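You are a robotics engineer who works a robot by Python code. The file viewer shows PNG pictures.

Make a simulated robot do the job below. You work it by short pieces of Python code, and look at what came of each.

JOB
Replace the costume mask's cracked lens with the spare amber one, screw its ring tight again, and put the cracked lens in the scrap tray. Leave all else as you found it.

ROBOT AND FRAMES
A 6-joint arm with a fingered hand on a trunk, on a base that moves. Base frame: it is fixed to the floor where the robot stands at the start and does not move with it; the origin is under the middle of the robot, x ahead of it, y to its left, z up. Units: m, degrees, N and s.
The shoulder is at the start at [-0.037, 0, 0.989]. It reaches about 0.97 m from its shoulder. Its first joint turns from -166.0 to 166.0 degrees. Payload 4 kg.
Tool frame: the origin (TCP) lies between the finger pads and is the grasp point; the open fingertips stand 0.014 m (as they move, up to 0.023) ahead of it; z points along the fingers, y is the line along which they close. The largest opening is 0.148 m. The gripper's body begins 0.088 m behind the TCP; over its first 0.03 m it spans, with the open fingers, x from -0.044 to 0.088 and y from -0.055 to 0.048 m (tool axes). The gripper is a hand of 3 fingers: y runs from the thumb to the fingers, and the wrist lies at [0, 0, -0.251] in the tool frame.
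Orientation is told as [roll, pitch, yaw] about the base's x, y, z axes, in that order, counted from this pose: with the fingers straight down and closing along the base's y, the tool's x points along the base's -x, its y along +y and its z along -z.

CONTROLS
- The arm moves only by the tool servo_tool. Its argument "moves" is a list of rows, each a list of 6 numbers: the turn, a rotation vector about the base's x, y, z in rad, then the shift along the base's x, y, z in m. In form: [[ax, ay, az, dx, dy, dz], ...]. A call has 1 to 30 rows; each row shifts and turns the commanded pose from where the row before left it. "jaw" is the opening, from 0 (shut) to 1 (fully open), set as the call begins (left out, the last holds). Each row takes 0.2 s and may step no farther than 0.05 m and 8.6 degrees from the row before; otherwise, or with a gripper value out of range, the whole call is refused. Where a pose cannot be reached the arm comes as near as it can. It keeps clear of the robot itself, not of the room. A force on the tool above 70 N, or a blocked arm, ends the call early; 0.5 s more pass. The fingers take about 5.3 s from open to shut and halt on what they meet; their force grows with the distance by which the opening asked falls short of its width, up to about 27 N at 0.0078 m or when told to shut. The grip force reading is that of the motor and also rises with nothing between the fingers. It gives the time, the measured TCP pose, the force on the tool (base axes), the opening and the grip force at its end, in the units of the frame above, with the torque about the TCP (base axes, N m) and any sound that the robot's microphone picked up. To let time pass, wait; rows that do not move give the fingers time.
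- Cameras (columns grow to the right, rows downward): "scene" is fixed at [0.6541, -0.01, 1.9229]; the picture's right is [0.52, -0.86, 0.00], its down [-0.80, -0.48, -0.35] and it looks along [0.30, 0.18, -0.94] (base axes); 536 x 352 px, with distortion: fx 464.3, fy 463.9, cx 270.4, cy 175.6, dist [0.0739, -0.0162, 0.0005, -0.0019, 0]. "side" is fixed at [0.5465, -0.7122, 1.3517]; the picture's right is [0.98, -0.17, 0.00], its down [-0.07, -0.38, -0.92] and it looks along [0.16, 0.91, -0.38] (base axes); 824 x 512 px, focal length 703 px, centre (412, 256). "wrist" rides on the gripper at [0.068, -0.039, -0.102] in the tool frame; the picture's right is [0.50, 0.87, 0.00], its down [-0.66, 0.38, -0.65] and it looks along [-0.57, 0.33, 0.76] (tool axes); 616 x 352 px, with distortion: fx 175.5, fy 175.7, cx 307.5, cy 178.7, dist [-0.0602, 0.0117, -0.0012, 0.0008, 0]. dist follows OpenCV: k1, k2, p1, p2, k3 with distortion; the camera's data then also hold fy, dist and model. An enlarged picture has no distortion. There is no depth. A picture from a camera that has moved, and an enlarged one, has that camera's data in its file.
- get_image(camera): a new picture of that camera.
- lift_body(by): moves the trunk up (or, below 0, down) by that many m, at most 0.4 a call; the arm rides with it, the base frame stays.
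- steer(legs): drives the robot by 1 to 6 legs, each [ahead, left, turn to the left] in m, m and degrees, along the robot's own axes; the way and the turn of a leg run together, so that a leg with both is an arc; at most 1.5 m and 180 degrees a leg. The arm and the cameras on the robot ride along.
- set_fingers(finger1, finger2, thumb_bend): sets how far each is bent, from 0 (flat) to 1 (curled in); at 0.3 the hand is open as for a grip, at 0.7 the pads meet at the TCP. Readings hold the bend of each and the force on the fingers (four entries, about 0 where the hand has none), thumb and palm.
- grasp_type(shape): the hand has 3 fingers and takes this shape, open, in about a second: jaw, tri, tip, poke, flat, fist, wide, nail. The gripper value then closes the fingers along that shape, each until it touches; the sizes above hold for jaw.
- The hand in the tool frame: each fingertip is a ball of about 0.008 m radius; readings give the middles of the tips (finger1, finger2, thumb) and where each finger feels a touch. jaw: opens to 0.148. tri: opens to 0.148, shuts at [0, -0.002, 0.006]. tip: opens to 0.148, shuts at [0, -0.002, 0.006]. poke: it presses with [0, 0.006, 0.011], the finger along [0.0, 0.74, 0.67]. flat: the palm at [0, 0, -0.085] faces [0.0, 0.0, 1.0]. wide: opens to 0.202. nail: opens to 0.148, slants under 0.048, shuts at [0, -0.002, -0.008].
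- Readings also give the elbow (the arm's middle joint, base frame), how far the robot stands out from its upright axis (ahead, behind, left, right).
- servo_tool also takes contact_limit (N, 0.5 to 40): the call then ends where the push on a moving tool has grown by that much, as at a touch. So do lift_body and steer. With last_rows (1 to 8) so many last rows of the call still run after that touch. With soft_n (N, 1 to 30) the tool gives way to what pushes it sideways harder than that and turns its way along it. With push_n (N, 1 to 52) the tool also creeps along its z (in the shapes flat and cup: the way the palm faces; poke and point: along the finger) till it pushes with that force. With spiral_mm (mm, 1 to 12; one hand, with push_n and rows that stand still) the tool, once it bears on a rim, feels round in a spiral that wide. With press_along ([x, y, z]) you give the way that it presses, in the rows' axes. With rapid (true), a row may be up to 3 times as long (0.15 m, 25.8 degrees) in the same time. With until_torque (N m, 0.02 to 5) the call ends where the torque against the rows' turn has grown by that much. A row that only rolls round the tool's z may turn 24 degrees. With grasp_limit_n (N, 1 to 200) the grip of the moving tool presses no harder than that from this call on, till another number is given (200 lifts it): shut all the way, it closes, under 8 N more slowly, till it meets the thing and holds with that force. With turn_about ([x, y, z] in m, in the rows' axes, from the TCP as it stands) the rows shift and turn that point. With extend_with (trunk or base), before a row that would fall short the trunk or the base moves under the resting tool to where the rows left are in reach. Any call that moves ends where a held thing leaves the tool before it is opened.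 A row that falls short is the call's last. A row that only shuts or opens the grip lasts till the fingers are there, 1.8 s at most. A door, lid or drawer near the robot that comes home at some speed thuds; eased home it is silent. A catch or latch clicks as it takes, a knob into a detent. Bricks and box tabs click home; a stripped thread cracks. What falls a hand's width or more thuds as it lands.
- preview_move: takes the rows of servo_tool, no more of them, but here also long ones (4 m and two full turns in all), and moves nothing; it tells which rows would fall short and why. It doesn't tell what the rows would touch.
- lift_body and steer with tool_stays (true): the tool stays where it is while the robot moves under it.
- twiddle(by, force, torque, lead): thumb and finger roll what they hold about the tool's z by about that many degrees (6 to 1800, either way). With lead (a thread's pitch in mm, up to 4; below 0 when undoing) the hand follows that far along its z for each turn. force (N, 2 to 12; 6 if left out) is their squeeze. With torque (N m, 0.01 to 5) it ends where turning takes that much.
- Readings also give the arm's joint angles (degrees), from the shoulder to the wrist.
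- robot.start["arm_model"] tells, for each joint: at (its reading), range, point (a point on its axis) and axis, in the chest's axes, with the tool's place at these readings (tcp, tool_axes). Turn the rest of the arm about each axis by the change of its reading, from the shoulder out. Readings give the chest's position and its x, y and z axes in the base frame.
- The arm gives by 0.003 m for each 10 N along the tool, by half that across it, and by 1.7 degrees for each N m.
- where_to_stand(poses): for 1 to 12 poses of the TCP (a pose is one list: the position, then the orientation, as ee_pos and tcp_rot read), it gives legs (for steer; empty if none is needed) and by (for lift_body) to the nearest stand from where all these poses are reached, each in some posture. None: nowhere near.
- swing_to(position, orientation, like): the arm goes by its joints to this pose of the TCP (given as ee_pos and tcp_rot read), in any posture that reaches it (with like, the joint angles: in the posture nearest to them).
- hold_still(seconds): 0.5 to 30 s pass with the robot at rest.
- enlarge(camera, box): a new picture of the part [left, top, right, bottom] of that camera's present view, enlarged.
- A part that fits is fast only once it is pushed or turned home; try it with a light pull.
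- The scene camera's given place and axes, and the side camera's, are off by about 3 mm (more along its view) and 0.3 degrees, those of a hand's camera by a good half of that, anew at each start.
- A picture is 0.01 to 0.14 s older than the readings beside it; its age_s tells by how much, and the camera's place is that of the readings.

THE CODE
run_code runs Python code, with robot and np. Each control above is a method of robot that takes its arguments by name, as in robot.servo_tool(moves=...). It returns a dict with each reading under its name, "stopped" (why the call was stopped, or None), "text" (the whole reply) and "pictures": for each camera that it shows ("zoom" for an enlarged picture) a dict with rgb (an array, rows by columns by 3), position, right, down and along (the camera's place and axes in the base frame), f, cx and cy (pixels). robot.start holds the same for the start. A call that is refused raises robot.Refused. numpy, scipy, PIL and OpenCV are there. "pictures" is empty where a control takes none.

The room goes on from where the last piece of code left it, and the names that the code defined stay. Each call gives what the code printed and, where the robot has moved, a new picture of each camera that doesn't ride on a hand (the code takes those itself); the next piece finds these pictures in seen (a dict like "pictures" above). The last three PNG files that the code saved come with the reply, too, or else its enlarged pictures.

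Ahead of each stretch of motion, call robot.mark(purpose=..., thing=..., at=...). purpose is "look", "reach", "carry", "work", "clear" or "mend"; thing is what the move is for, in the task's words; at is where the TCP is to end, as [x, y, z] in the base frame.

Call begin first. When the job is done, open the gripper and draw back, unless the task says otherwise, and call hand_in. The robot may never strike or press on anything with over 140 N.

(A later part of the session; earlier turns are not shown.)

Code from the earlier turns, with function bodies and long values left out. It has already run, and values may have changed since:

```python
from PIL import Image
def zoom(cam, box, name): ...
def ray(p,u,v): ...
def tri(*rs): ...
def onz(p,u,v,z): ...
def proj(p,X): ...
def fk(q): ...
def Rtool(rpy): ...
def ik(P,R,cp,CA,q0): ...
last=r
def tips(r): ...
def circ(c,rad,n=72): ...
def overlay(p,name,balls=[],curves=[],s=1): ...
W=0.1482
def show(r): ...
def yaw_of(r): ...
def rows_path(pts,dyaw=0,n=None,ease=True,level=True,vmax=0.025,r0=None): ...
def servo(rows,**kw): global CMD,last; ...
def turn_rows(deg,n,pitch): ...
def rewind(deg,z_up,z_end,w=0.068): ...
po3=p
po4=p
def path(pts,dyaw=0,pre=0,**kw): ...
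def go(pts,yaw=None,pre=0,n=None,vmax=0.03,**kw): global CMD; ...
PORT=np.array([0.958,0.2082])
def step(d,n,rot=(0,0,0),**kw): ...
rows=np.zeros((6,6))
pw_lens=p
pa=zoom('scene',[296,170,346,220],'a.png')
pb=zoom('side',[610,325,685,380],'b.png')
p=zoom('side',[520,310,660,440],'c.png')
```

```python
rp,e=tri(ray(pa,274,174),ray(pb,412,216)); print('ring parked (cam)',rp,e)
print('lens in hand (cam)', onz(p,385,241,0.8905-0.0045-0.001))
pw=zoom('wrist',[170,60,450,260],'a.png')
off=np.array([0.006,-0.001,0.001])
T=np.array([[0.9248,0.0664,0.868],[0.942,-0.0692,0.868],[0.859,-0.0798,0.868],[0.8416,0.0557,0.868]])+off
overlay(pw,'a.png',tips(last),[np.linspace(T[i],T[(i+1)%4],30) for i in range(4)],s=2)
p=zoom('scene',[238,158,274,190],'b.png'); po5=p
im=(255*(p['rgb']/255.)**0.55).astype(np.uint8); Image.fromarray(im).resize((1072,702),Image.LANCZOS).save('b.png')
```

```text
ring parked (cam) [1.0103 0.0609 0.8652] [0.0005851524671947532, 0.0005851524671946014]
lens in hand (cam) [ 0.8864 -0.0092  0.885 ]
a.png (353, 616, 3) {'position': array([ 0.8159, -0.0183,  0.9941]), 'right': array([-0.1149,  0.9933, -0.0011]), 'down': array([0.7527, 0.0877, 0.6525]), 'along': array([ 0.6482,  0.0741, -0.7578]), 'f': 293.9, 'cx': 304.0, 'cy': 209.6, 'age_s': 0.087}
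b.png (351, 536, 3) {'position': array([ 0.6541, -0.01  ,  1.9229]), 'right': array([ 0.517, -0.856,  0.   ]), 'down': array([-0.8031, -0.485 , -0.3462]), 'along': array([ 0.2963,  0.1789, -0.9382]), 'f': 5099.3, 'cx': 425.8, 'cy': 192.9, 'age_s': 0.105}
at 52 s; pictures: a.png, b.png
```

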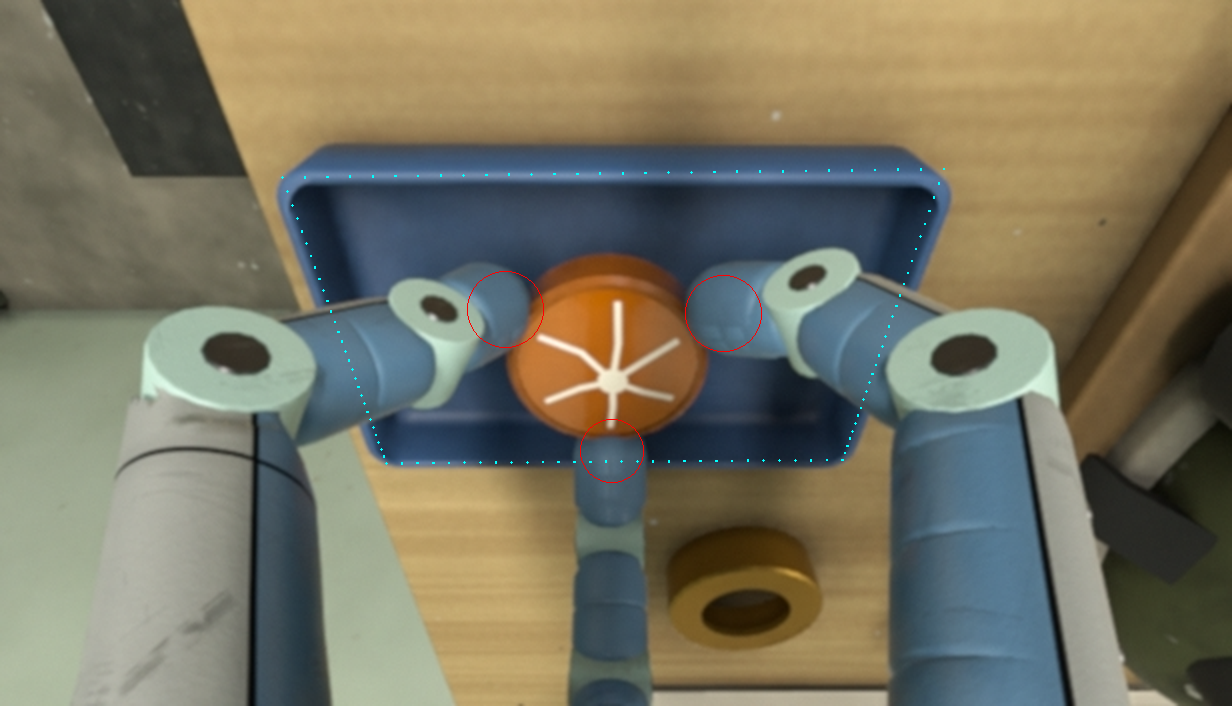

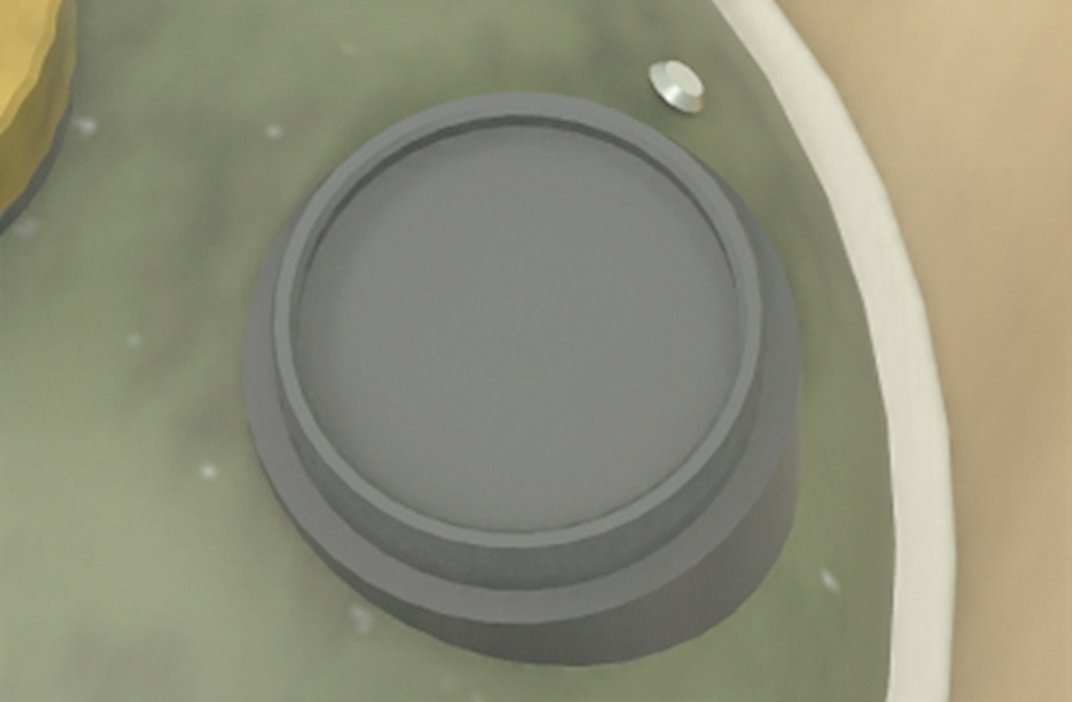

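```python
step([-0.0008,0,-0.0185],5,contact_limit=1.5)
p=zoom('side',[520,310,660,440],'a.png')
```

```text
t 53.7 pos [0.8899, -0.0098, 0.8738] rot [0.1, 0.1, -23.3] F [0.3, -0.1, -0.6] T [0.01, 0.0, 0.02] w 0.0428 gf 9.5 ff [8.4, 7.7, 0.0, 0.0, 7.7, 0.1] q [20.7, 19.7, 0.0, 94.4, 4.9, 55.2, -90.1] stop None {'touch': [[0.0186, 0.0112, 0.005], [-0.018, 0.0106, 0.0049], [0.0, -0.0223, 0.0051]], "joints allow a turn about the tool's z of": [260.0, -80.0]}
  cmd [ 0.8912 -0.009   0.8745]
a.png (512, 824, 3) {'position': array([ 0.5465, -0.7122,  1.3517]), 'right': array([ 0.9847, -0.174 ,  0.    ]), 'down': array([-0.0667, -0.3775, -0.9236]), 'along': array([ 0.1607,  0.9095, -0.3834]), 'f': 2770.1, 'cx': -289.0, 'cy': -212.7, 'age_s': 0.086}
at 54 s; pictures: scene, side, a.png
```

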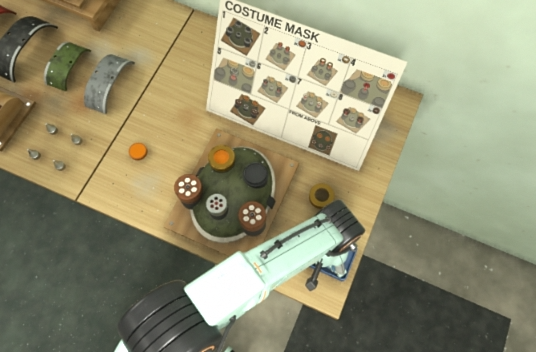

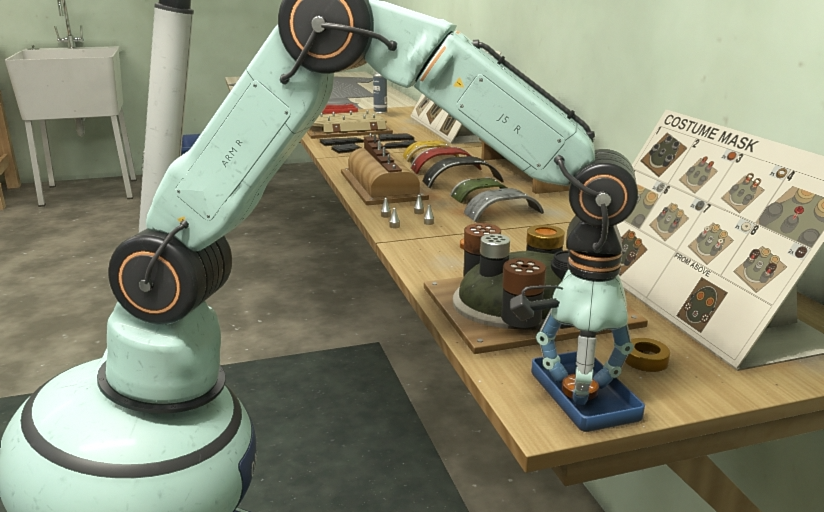

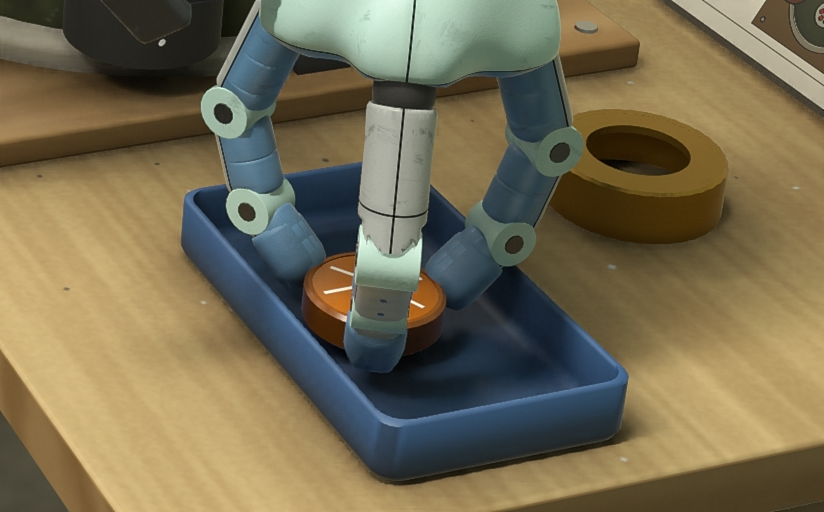

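```python
step([0.0003,0,-0.0025],2,contact_limit=1.5)
robot.mark(purpose="clear",thing="cracked lens",at=[0.891,-0.009,0.95])
servo(np.zeros((2,6)),jaw=0.048/W)
SP=np.array([0.8835,0.508])
robot.mark(purpose="reach",thing="spare amber lens",at=[*SP,0.864])
go([[0.891,-0.009,0.895]],n=2)
go([[0.891,-0.009,0.96],[0.89,0.06,1.015],[0.885,0.41,1.015],[*SP,0.96],[*SP,0.888]],yaw=15,vmax=0.042,jaw=0.062/W)
p=zoom('side',[520,310,660,440],'a.png')
p=zoom('side',[420,190,540,280],'b.png')
pw=zoom('wrist',[228,70,388,210],'c.png'); overlay(pw,'c.png',tips(last),[circ([*SP,0.859],0.022)],s=2)
```

```text
t 54.5 pos [0.89, -0.0101, 0.8715] rot [0.1, 0.1, -23.3] F [0.7, 0.4, -0.8] T [0.0, -0.03, 0.01] w 0.0427 gf 10.4 ff [8.1, 7.7, 0.0, 0.0, 7.1, 0.0] q [20.8, 20.0, 0.0, 94.5, 4.9, 54.8, -90.2] stop None {'touch': [[0.0192, 0.011, 0.0048], [-0.0181, 0.0106, 0.005], [0.0, -0.0217, 0.0045]], "joints allow a turn about the tool's z of": [260.0, -80.0]}
  cmd [ 0.8915 -0.009   0.872 ]
t 55.4 pos [0.8899, -0.01, 0.8716] rot [0.1, 0.0, -23.3] F [-0.2, -0.2, -0.2] T [-0.04, -0.01, 0.0] w 0.0468 gf 0.1 ff [0.0, 0.2, 0.0, 0.1, 0.1, 0.0] q [20.8, 20.0, 0.0, 94.5, 4.9, 54.8, -90.2] stop None {'mean force': [-0.17, -0.02, -0.33], "joints allow a turn about the tool's z of": [260.0, -80.0]}
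  cmd [ 0.8915 -0.009   0.872 ]
t 56.3 pos [0.8909, -0.0082, 0.8948] rot [0.1, 0.0, -23.3] F [0.0, 0.5, -0.3] T [0.01, -0.03, 0.0] w 0.047 gf 0.1 ff [0.1, 0.1, 0.0, 0.1, 0.1, 0.0] q [20.8, 18.4, 0.0, 93.0, 4.8, 57.9, -89.8] stop None {"joints allow a turn about the tool's z of": [260.0, -80.0]}
  cmd [ 0.891 -0.009  0.895]
t 61.6 pos [0.8837, 0.5067, 0.8879] rot [-0.1, 0.0, 15.1] F [0.3, 0.5, 1.0] T [-0.02, -0.02, 0.03] w 0.0606 gf 0.1 ff [0.0, 0.1, 0.0, 0.0, 0.0, 0.1] q [-37.3, 30.4, 0.0, 75.8, -7.8, 64.9, -65.3] stop None {"joints allow a turn about the tool's z of": [230.0, -100.0]}
  cmd [0.8835 0.508  0.888 ]
a.png (512, 824, 3) {'position': array([ 0.5465, -0.7122,  1.3517]), 'right': array([ 0.9847, -0.174 ,  0.    ]), 'down': array([-0.0667, -0.3775, -0.9236]), 'along': array([ 0.1607,  0.9095, -0.3834]), 'f': 2770.1, 'cx': -289.0, 'cy': -212.7, 'age_s': 0.092}
b.png (512, 824, 3) {'position': array([ 0.5465, -0.7122,  1.3517]), 'right': array([ 0.9847, -0.174 ,  0.    ]), 'down': array([-0.0667, -0.3775, -0.9236]), 'along': array([ 0.1607,  0.9095, -0.3834]), 'f': 4001.3, 'cx': 25.2, 'cy': 375.5, 'age_s': 0.092}
c.png (353, 616, 3) {'position': array([0.8288, 0.4551, 0.9905]), 'right': array([-0.7086,  0.7056, -0.0007]), 'down': array([0.5337, 0.5368, 0.6534]), 'along': array([ 0.4615,  0.4627, -0.757 ]), 'f': 430.5, 'cx': 307.0, 'cy': 274.8, 'age_s': 0.09}
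at 62 s; pictures: scene, side, a.png, b.png, c.png
```

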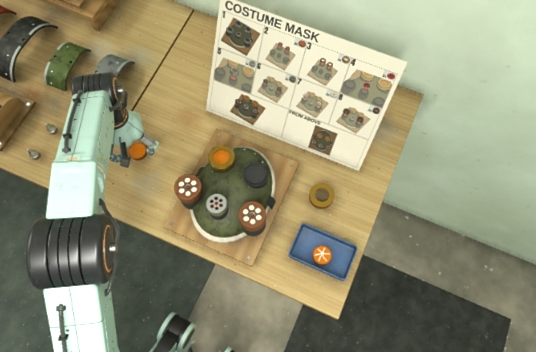

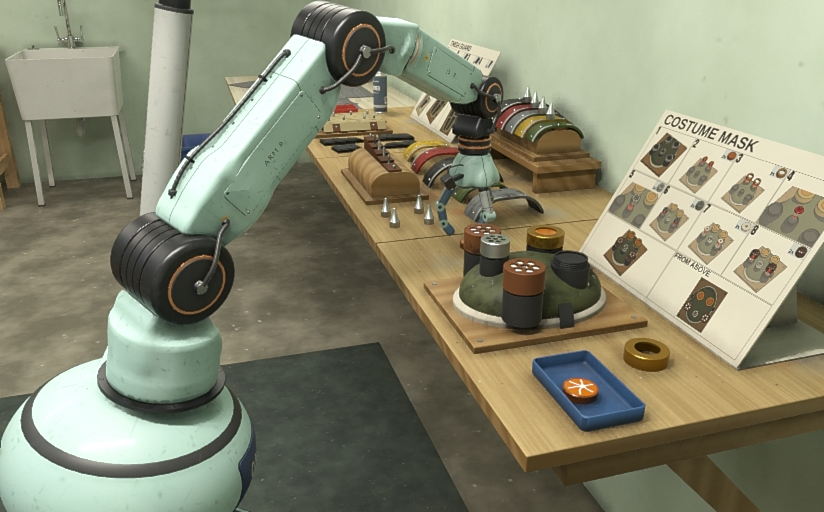

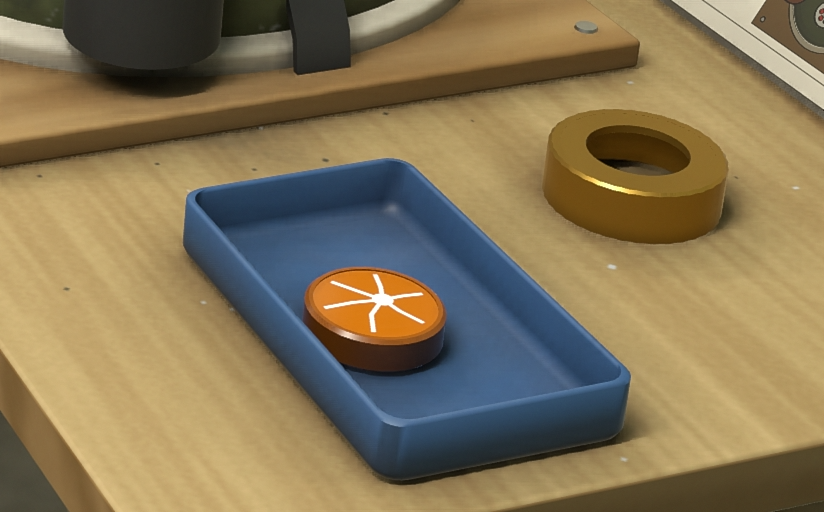

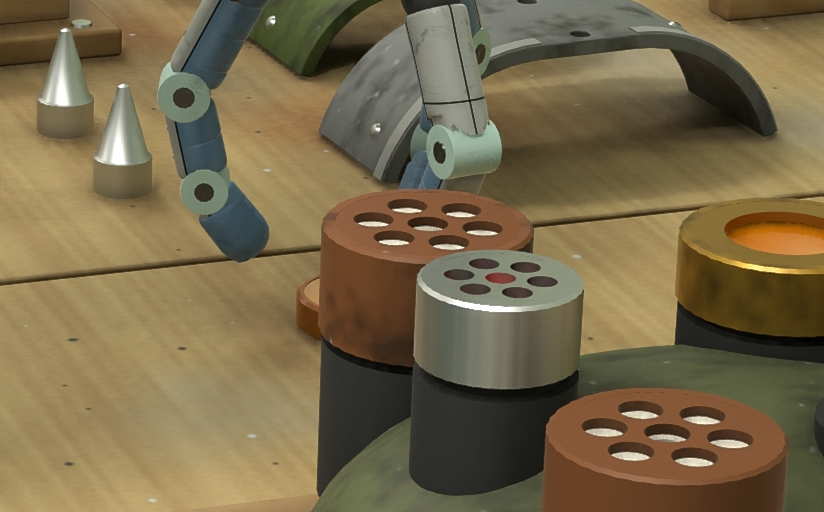

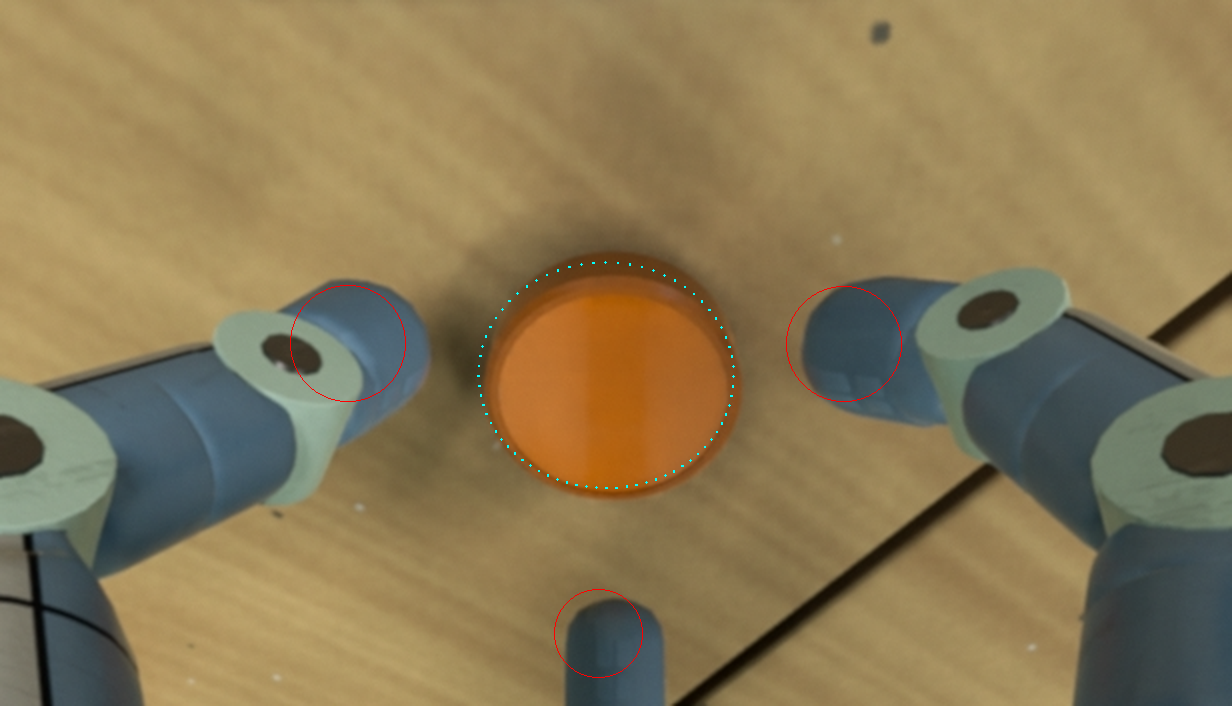

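```python
step([0.001,0.0004,-0.0227],5,jaw=0.054/W,contact_limit=4)
pw=zoom('wrist',[228,100,388,210],'c.png'); overlay(pw,'c.png',s=2)
p=zoom('side',[430,215,500,265],'b.png')
```

```text
t 63.1 pos [0.8844, 0.5075, 0.8658] rot [-0.1, 0.0, 15.0] F [0.3, -0.2, 0.2] T [0.02, 0.0, -0.02] w 0.0535 gf 0.1 ff [0.2, 0.4, 0.0, 0.0, 0.0, 0.0] q [-37.0, 31.9, 0.0, 76.9, -7.9, 62.2, -65.2] stop None {'touch': [None, [-0.0308, 0.0176, 0.0147], None], "joints allow a turn about the tool's z of": [230.0, -100.0]}
  cmd [0.8845 0.5084 0.8653]
c.png (353, 616, 3) {'position': array([0.8307, 0.4531, 0.9673]), 'right': array([-0.7064,  0.7078, -0.0014]), 'down': array([0.5363, 0.5365, 0.6515]), 'along': array([ 0.4619,  0.4595, -0.7587]), 'f': 551.8, 'cx': 306.6, 'cy': 252.8, 'age_s': 0.105}
b.png (512, 824, 3) {'position': array([ 0.5465, -0.7122,  1.3517]), 'right': array([ 0.9847, -0.174 ,  0.    ]), 'down': array([-0.0667, -0.3775, -0.9236]), 'along': array([ 0.1607,  0.9095, -0.3834]), 'f': 7202.3, 'cx': -130.7, 'cy': 419.8, 'age_s': 0.107}
at 63 s; pictures: scene, side, c.png, b.png
```

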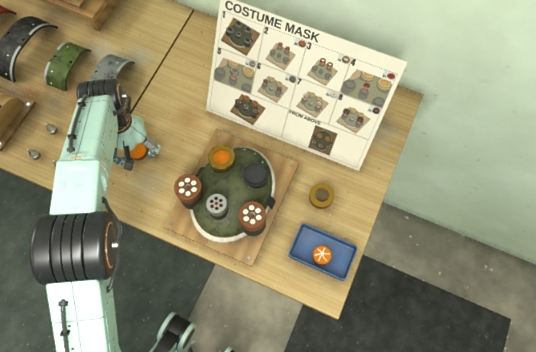

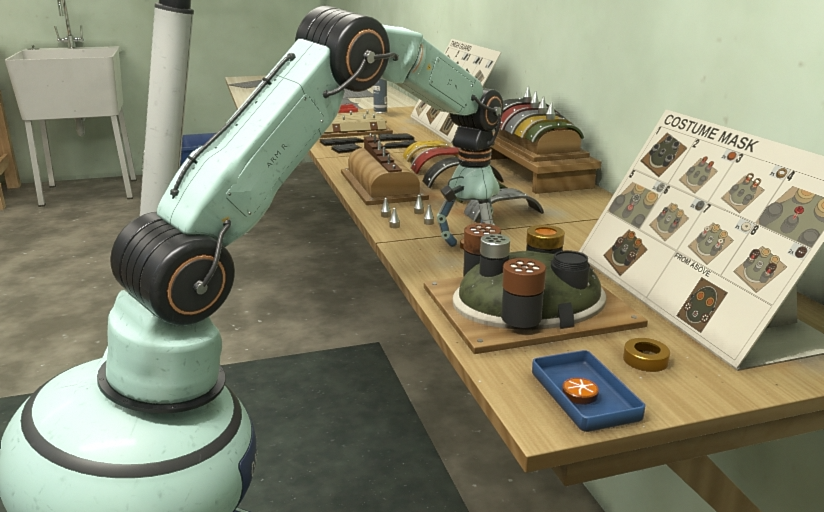

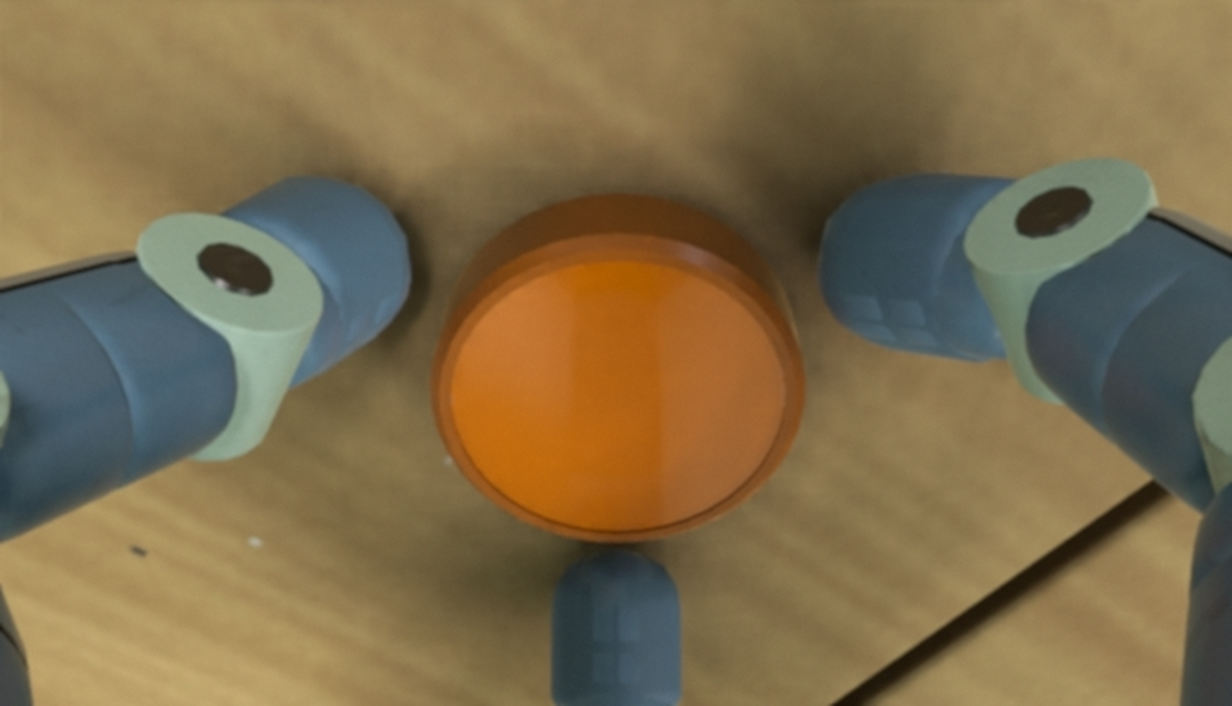

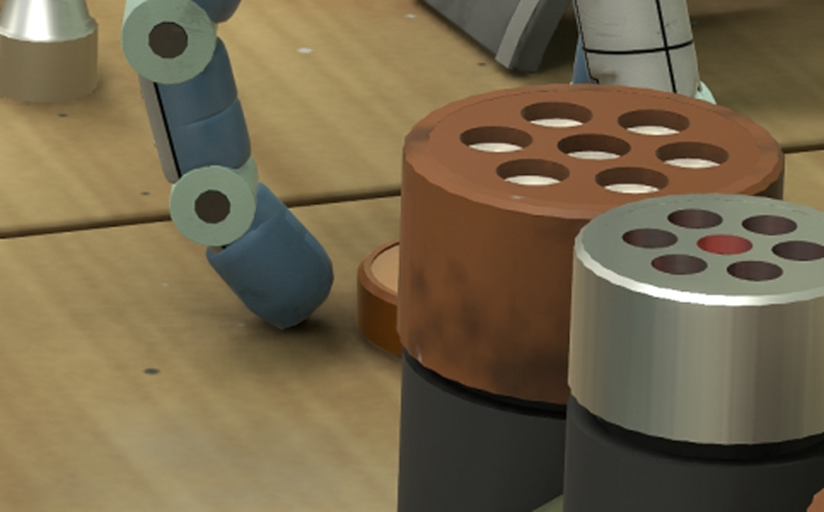

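```python
servo(np.zeros((5,6)),jaw=0.03/W,grasp_limit_n=10)
robot.mark(purpose="carry",thing="spare amber lens",at=[0.9577,0.209,0.959])
if 0.04<last['width']<0.046: step([0,0,0.02],3)
pw=zoom('wrist',[228,100,388,210],'c.png'); overlay(pw,'c.png',s=2); pw_sp=pw
overlay(pw_lens,'a.png',s=2)
p=zoom('side',[430,205,500,255],'b.png')
```

```text
t 64.6 pos [0.8844, 0.5074, 0.8658] rot [-0.1, 0.0, 15.0] F [0.4, 0.9, -0.5] T [0.01, -0.01, 0.0] w 0.0419 gf 9.8 ff [8.2, 8.1, 0.0, 0.0, 7.9, 0.0] q [-37.0, 31.9, 0.0, 76.9, -7.9, 62.2, -65.2] stop None {'mean force': [-0.12, 0.1, 0.32], 'touch': [[0.0191, 0.0095, 0.0051], [-0.0185, 0.0099, 0.0047], [0.0009, -0.0216, 0.0045]], "joints allow a turn about the tool's z of": [230.0, -100.0]}
  cmd [0.8845 0.5084 0.8653]
t 65.6 pos [0.8853, 0.5086, 0.8865] rot [-0.1, -0.1, 15.0] F [0.0, 0.1, -0.9] T [0.02, 0.02, -0.01] w 0.0419 gf 10.1 ff [8.6, 7.4, 0.0, 0.0, 8.6, 0.0] q [-37.2, 30.7, 0.0, 75.6, -7.8, 64.7, -65.3] stop None {'touch': [[0.0204, 0.0096, 0.0051], [-0.0186, 0.0114, 0.0053], [-0.0006, -0.0217, 0.0056]], "joints allow a turn about the tool's z of": [230.0, -100.0]}
  cmd [0.8845 0.5084 0.8853]
c.png (353, 616, 3) {'position': array([0.8314, 0.4529, 0.9881]), 'right': array([-0.7077,  0.7065, -0.0009]), 'down': array([0.5354, 0.537 , 0.6518]), 'along': array([ 0.461 ,  0.4608, -0.7583]), 'f': 551.8, 'cx': 306.6, 'cy': 252.8, 'age_s': 0.102}
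b.png (512, 824, 3) {'position': array([ 0.5465, -0.7122,  1.3517]), 'right': array([ 0.9847, -0.174 ,  0.    ]), 'down': array([-0.0667, -0.3775, -0.9236]), 'along': array([ 0.1607,  0.9095, -0.3834]), 'f': 7202.3, 'cx': -130.7, 'cy': 522.2, 'age_s': 0.103}
at 66 s; pictures: scene, side, c.png, a.png, b.png
```

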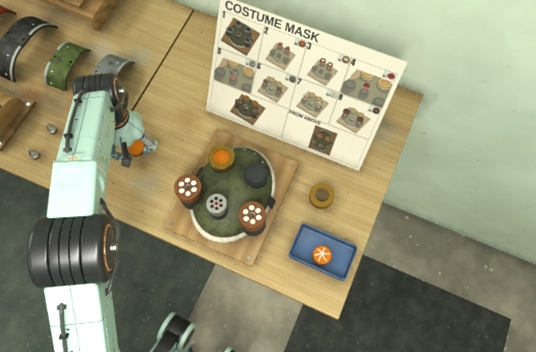

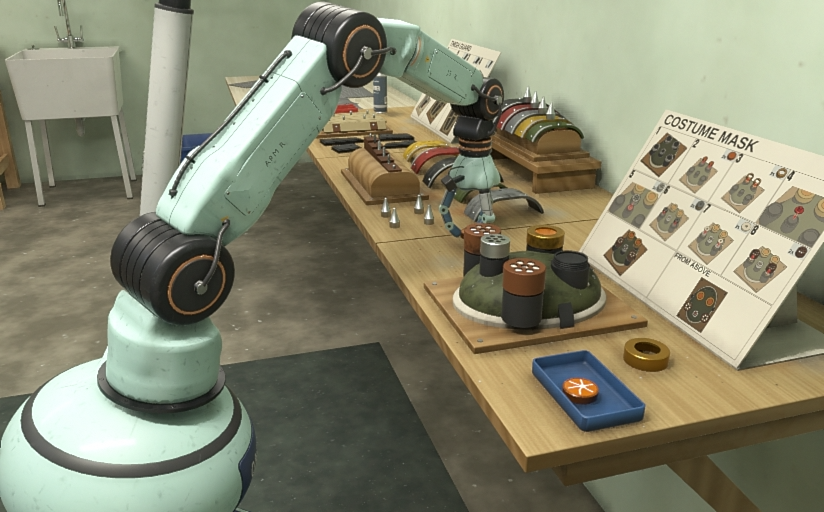

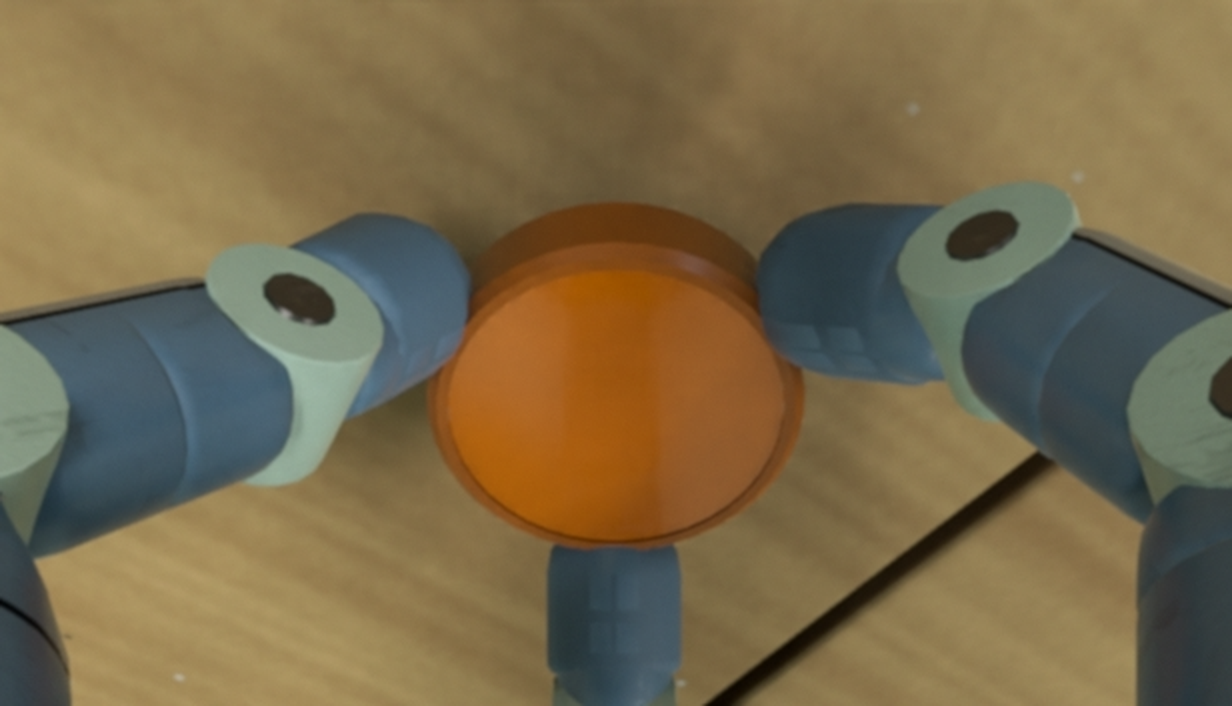

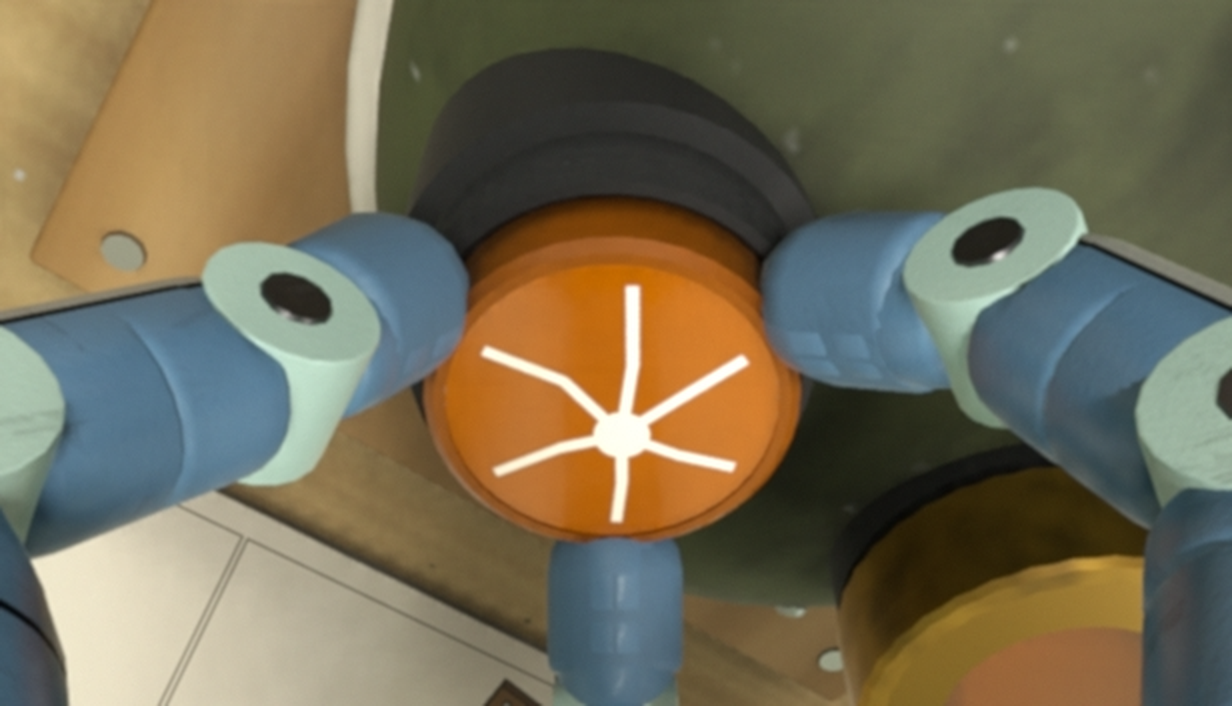

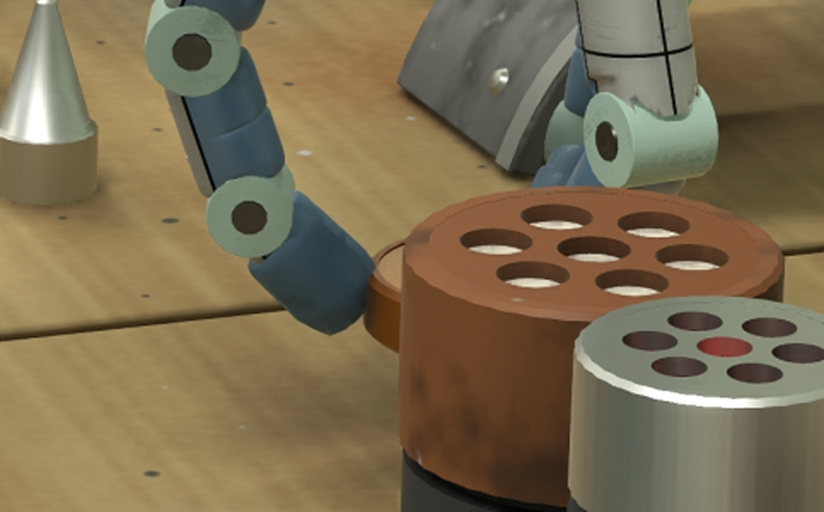

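```python
go([[0.885,0.508,0.96],[0.90,0.44,1.008],[0.9572,0.2085,1.0],[0.9572,0.2085,0.9675]],vmax=0.032)
p1=zoom('side',[546,234,596,270],'a.png'); Image.fromarray((255*(p1['rgb']/255.)**0.6).astype(np.uint8)).save('a.png')
p2=zoom('scene',[238,158,274,190],'b.png'); Image.fromarray((255*(p2['rgb']/255.)**0.6).astype(np.uint8)).resize((1072,702),Image.LANCZOS).save('b.png')
pw=zoom('wrist',[228,100,388,210],'c.png'); overlay(pw,'c.png',s=2)
```

```text
t 70.0 pos [0.9584, 0.2097, 0.9676] rot [-0.1, 0.0, 15.0] F [-0.4, 0.1, 0.6] T [-0.02, 0.03, 0.0] w 0.0408 gf 9.7 ff [8.3, 7.4, 0.0, 0.0, 8.7, 0.0] q [-5.0, 19.7, 0.0, 76.8, -1.1, 72.0, -100.0] stop None {'touch': [[0.0192, 0.0102, 0.0049], [-0.0193, 0.0103, 0.0048], [0.0006, -0.0219, 0.0061]], "joints allow a turn about the tool's z of": [270.0, -70.0]}
  cmd [0.9572 0.2085 0.9675]
a.png (512, 824, 3) {'position': array([ 0.5465, -0.7122,  1.3517]), 'right': array([ 0.9847, -0.174 ,  0.    ]), 'down': array([-0.0667, -0.3775, -0.9236]), 'along': array([ 0.1607,  0.9095, -0.3834]), 'f': 10003.3, 'cx': -1849.3, 'cy': 312.9, 'age_s': 0.097}
b.png (351, 536, 3) {'position': array([ 0.6541, -0.01  ,  1.9229]), 'right': array([ 0.517, -0.856,  0.   ]), 'down': array([-0.8031, -0.485 , -0.3462]), 'along': array([ 0.2963,  0.1789, -0.9382]), 'f': 5099.3, 'cx': 425.8, 'cy': 192.9, 'age_s': 0.081}
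c.png (353, 616, 3) {'position': array([0.905 , 0.1558, 1.071 ]), 'right': array([-0.7061,  0.7081, -0.0006]), 'down': array([0.5367, 0.5357, 0.6518]), 'along': array([ 0.462 ,  0.46  , -0.7584]), 'f': 551.8, 'cx': 306.6, 'cy': 252.8, 'age_s': 0.096}
at 70 s; pictures: scene, side, a.png, b.png, c.png
```

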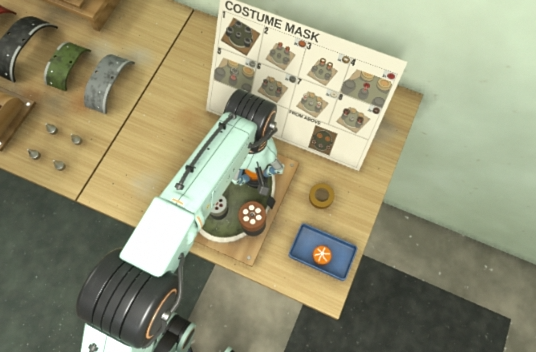

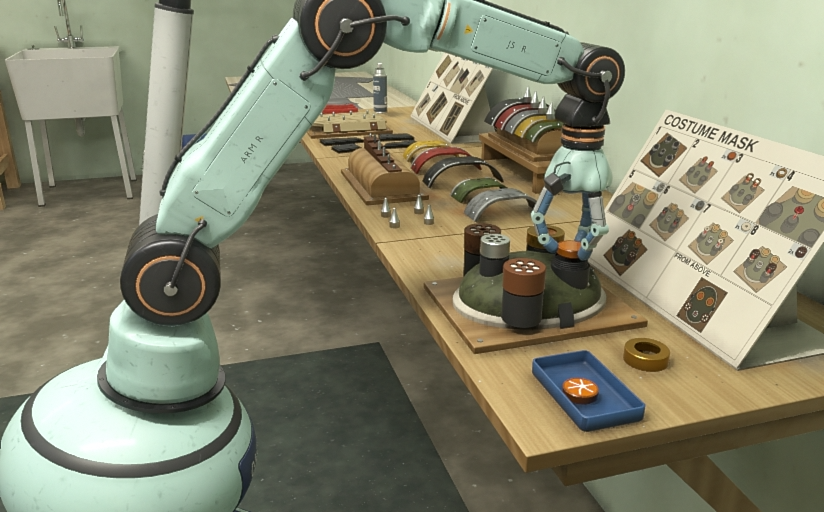

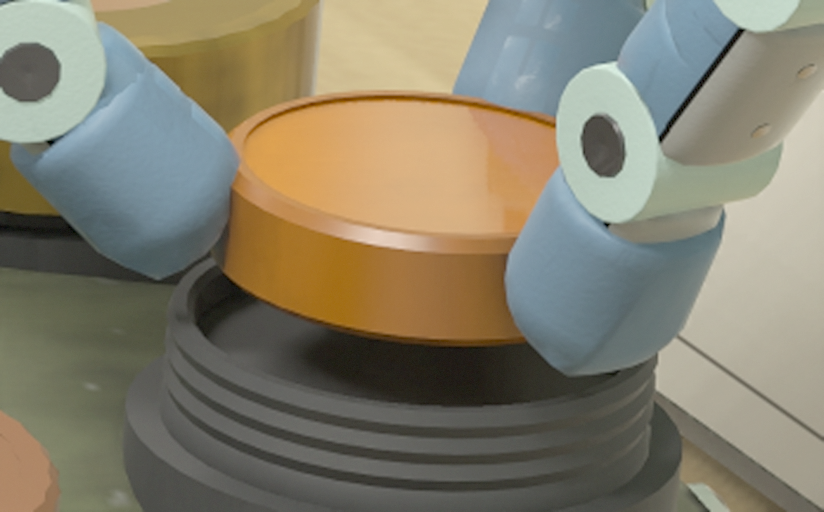

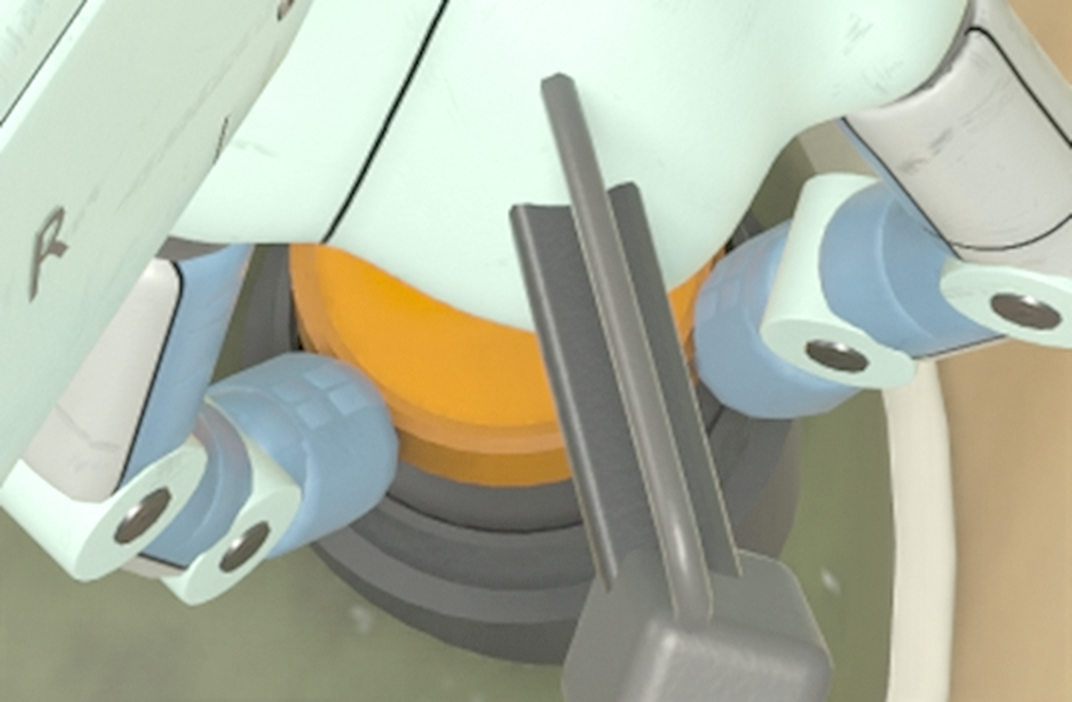

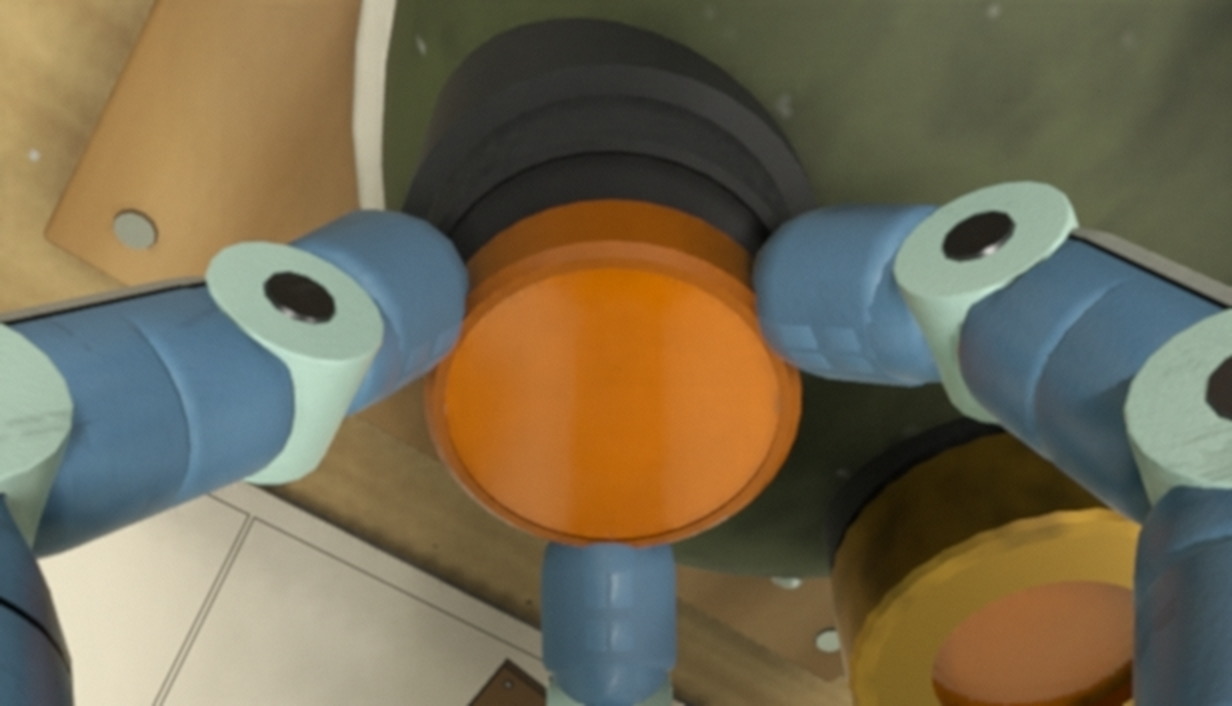

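```python
c0,e0=tri(ray(po3,419,197),ray(po4,516/2,291/2))
c1,e1=tri(ray(p1,429,197-85+56.9),ray(p2,507.5/2,245/2))
cs,es=tri(ray(po3,412.5,274),ray(po5,517.5/2,319.5/2))
print(c0,e0,c1,e1,cs,es); print(c1-c0,c1-cs)
```

```text
[0.9522 0.2095 0.9523] [0.00043369345820061045, 0.0004336934582006426] [0.9531 0.2108 0.9614] [0.0003438987453988791, 0.0003438987453989351] [0.9524 0.2098 0.9434] [0.00044792101133544663, 0.00044792101133546907]
[0.0009 0.0013 0.0091] [0.0007 0.0011 0.018 ]
at 70 s; pictures: none, as the robot has not moved
```

```python
def look3():
    global p1,p2,pw
    p1=robot.enlarge(camera='side',box=[546,238,596,274])['pictures']['zoom']; Image.fromarray((255*(p1['rgb']/255.)**0.6).astype(np.uint8)).save('a.png')
    p2=robot.enlarge(camera='scene',box=[238,158,274,190])['pictures']['zoom']; Image.fromarray((255*(p2['rgb']/255.)**0.6).astype(np.uint8)).resize((1072,702),Image.LANCZOS).save('b.png')
    pw=robot.enlarge(camera='wrist',box=[228,100,388,210])['pictures']['zoom']; overlay(pw,'c.png',s=2)
step([-0.0007,-0.0012,-0.0045],3,contact_limit=2)
look3()
```

```text
t 71.0 pos [0.9566, 0.2086, 0.9618] rot [-0.1, 0.0, 15.0] F [0.1, -0.1, -0.6] T [0.02, -0.03, -0.01] w 0.0408 gf 10.1 ff [8.4, 7.1, 0.0, 0.0, 9.2, 0.1] q [-4.9, 19.6, 0.0, 77.8, -1.1, 71.1, -100.2] stop None {'touch': [[0.0204, 0.0088, 0.005], [-0.019, 0.0103, 0.0053], [-0.001, -0.0217, 0.0064]], "joints allow a turn about the tool's z of": [270.0, -70.0]}
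  cmd [0.9565 0.2073 0.963 ]
at 71 s; pictures: scene, side, a.png, b.png, c.png
```

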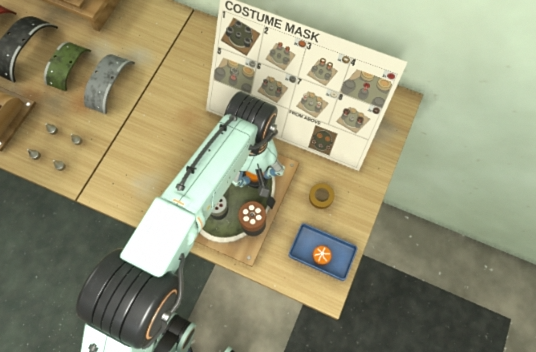

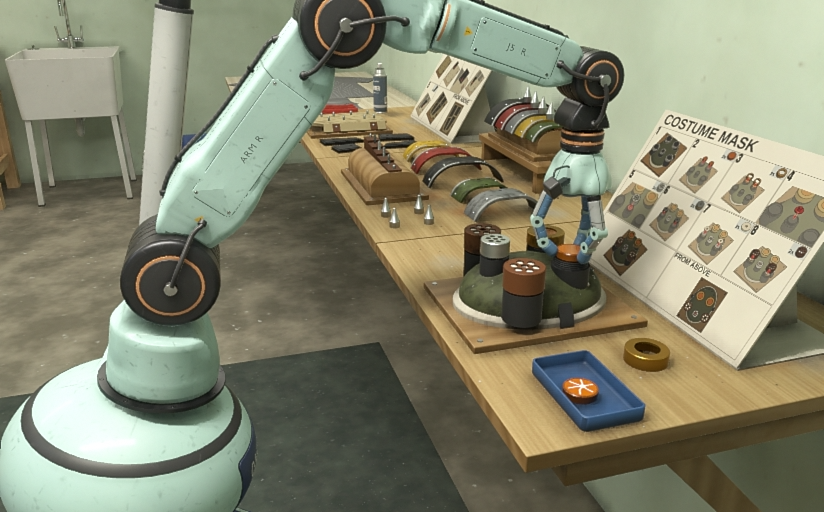

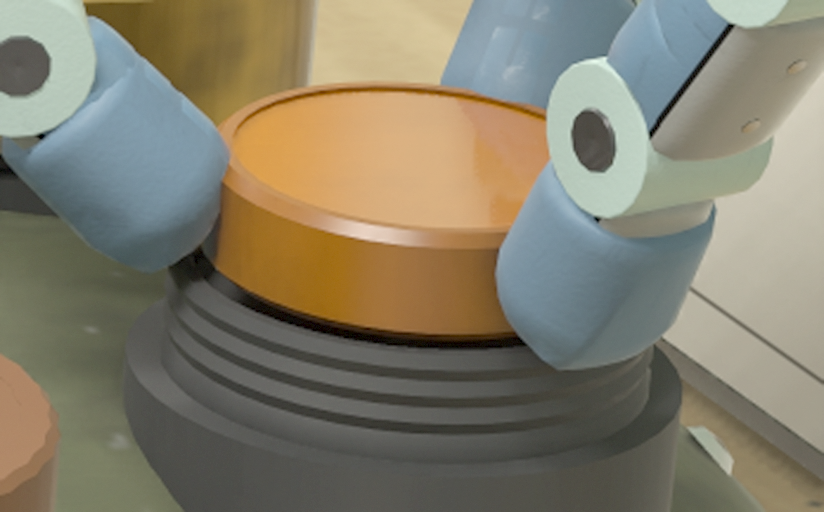

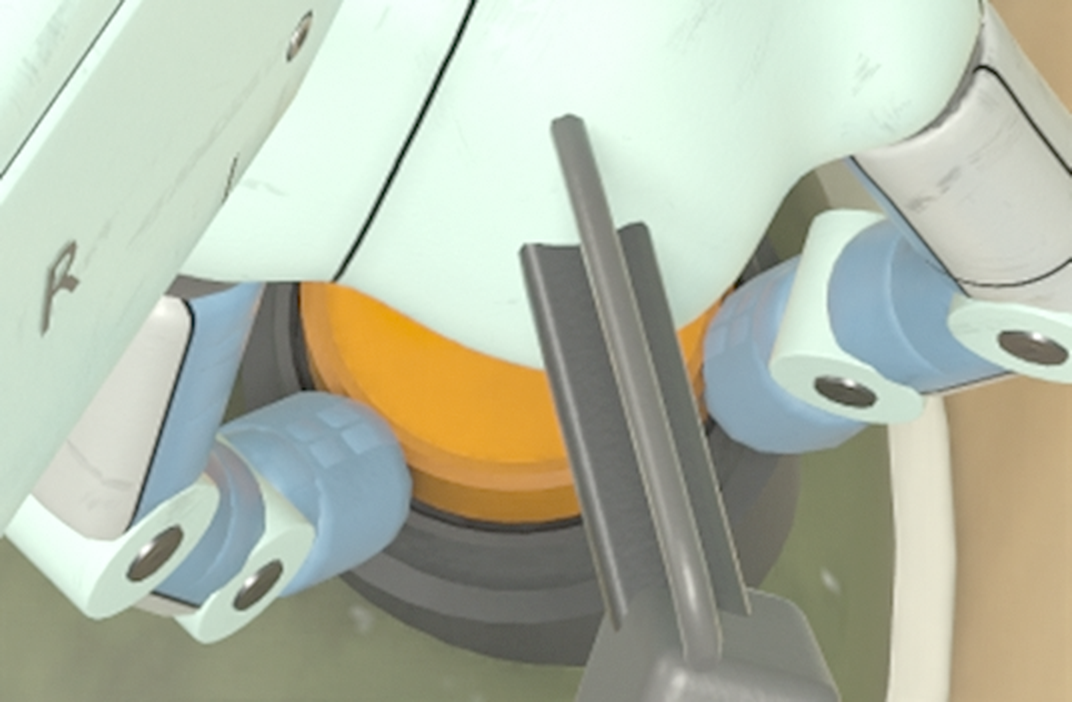

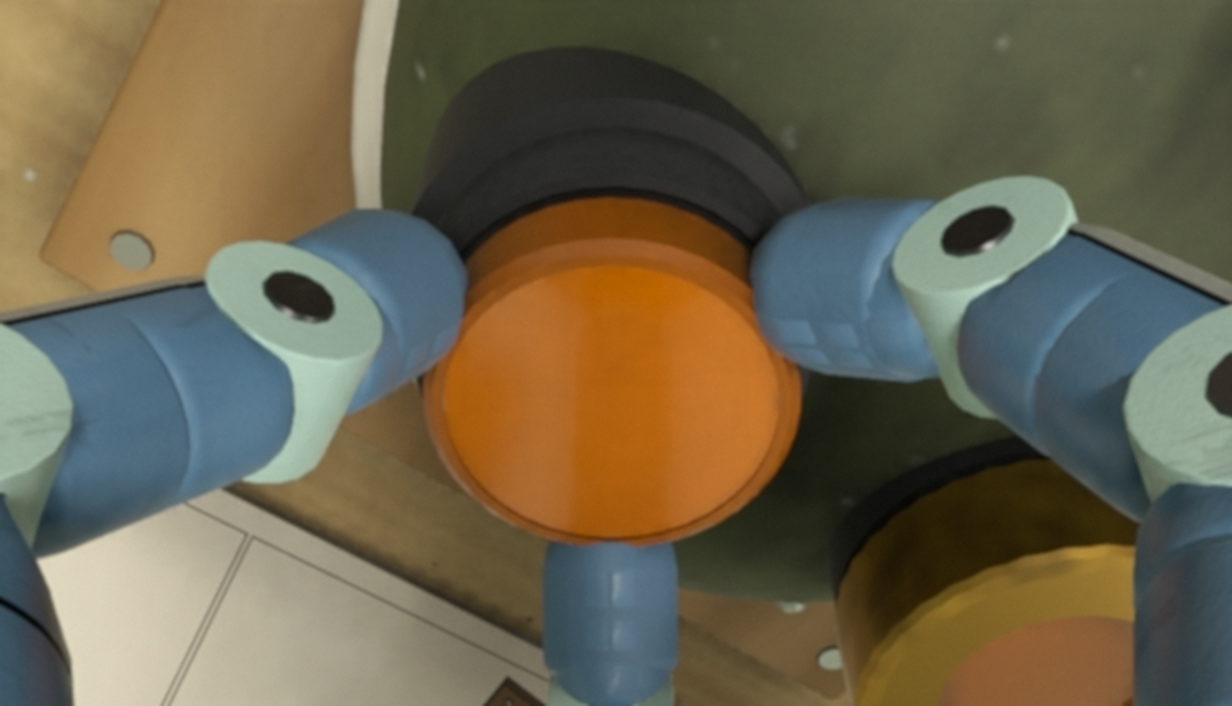

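```python
rows=np.zeros((5,6)); rows[1:,5]=-0.001; rows[0,3:5]=[0.0004,0.0005]
servo(rows,contact_limit=3)
look3()
```

```text
t 72.5 pos [0.9576, 0.2089, 0.9621] rot [-0.1, -0.1, 15.0] F [0.7, 0.5, 0.4] T [-0.01, -0.03, -0.02] w 0.0407 gf 10.0 ff [8.8, 8.7, 0.1, 0.0, 9.6, 0.0] q [-4.8, 19.7, 0.0, 77.8, -1.1, 71.0, -100.3] stop stopped in row 5: the force on the tool changed by as much as was asked; the commanded pose now lies on the row's line, as far along as the tool got {'touch': [[0.0197, 0.0095, 0.0048], [-0.0191, 0.0103, 0.0059], [0.0001, -0.0231, 0.0058]], "joints allow a turn about the tool's z of": [270.0, -70.0], 'stopped in row 5': "the force on the tool changed by as much as was asked; the commanded pose now lies on the row's line, as far along as the tool got"}
  (cmd reset) ['time: 72.5', 'ee_pos: [0.9576, 0.2089, 0.9621]']
  cmd [0.9576 0.2089 0.9621]
at 72 s; pictures: scene, side, a.png, b.png, c.png
```

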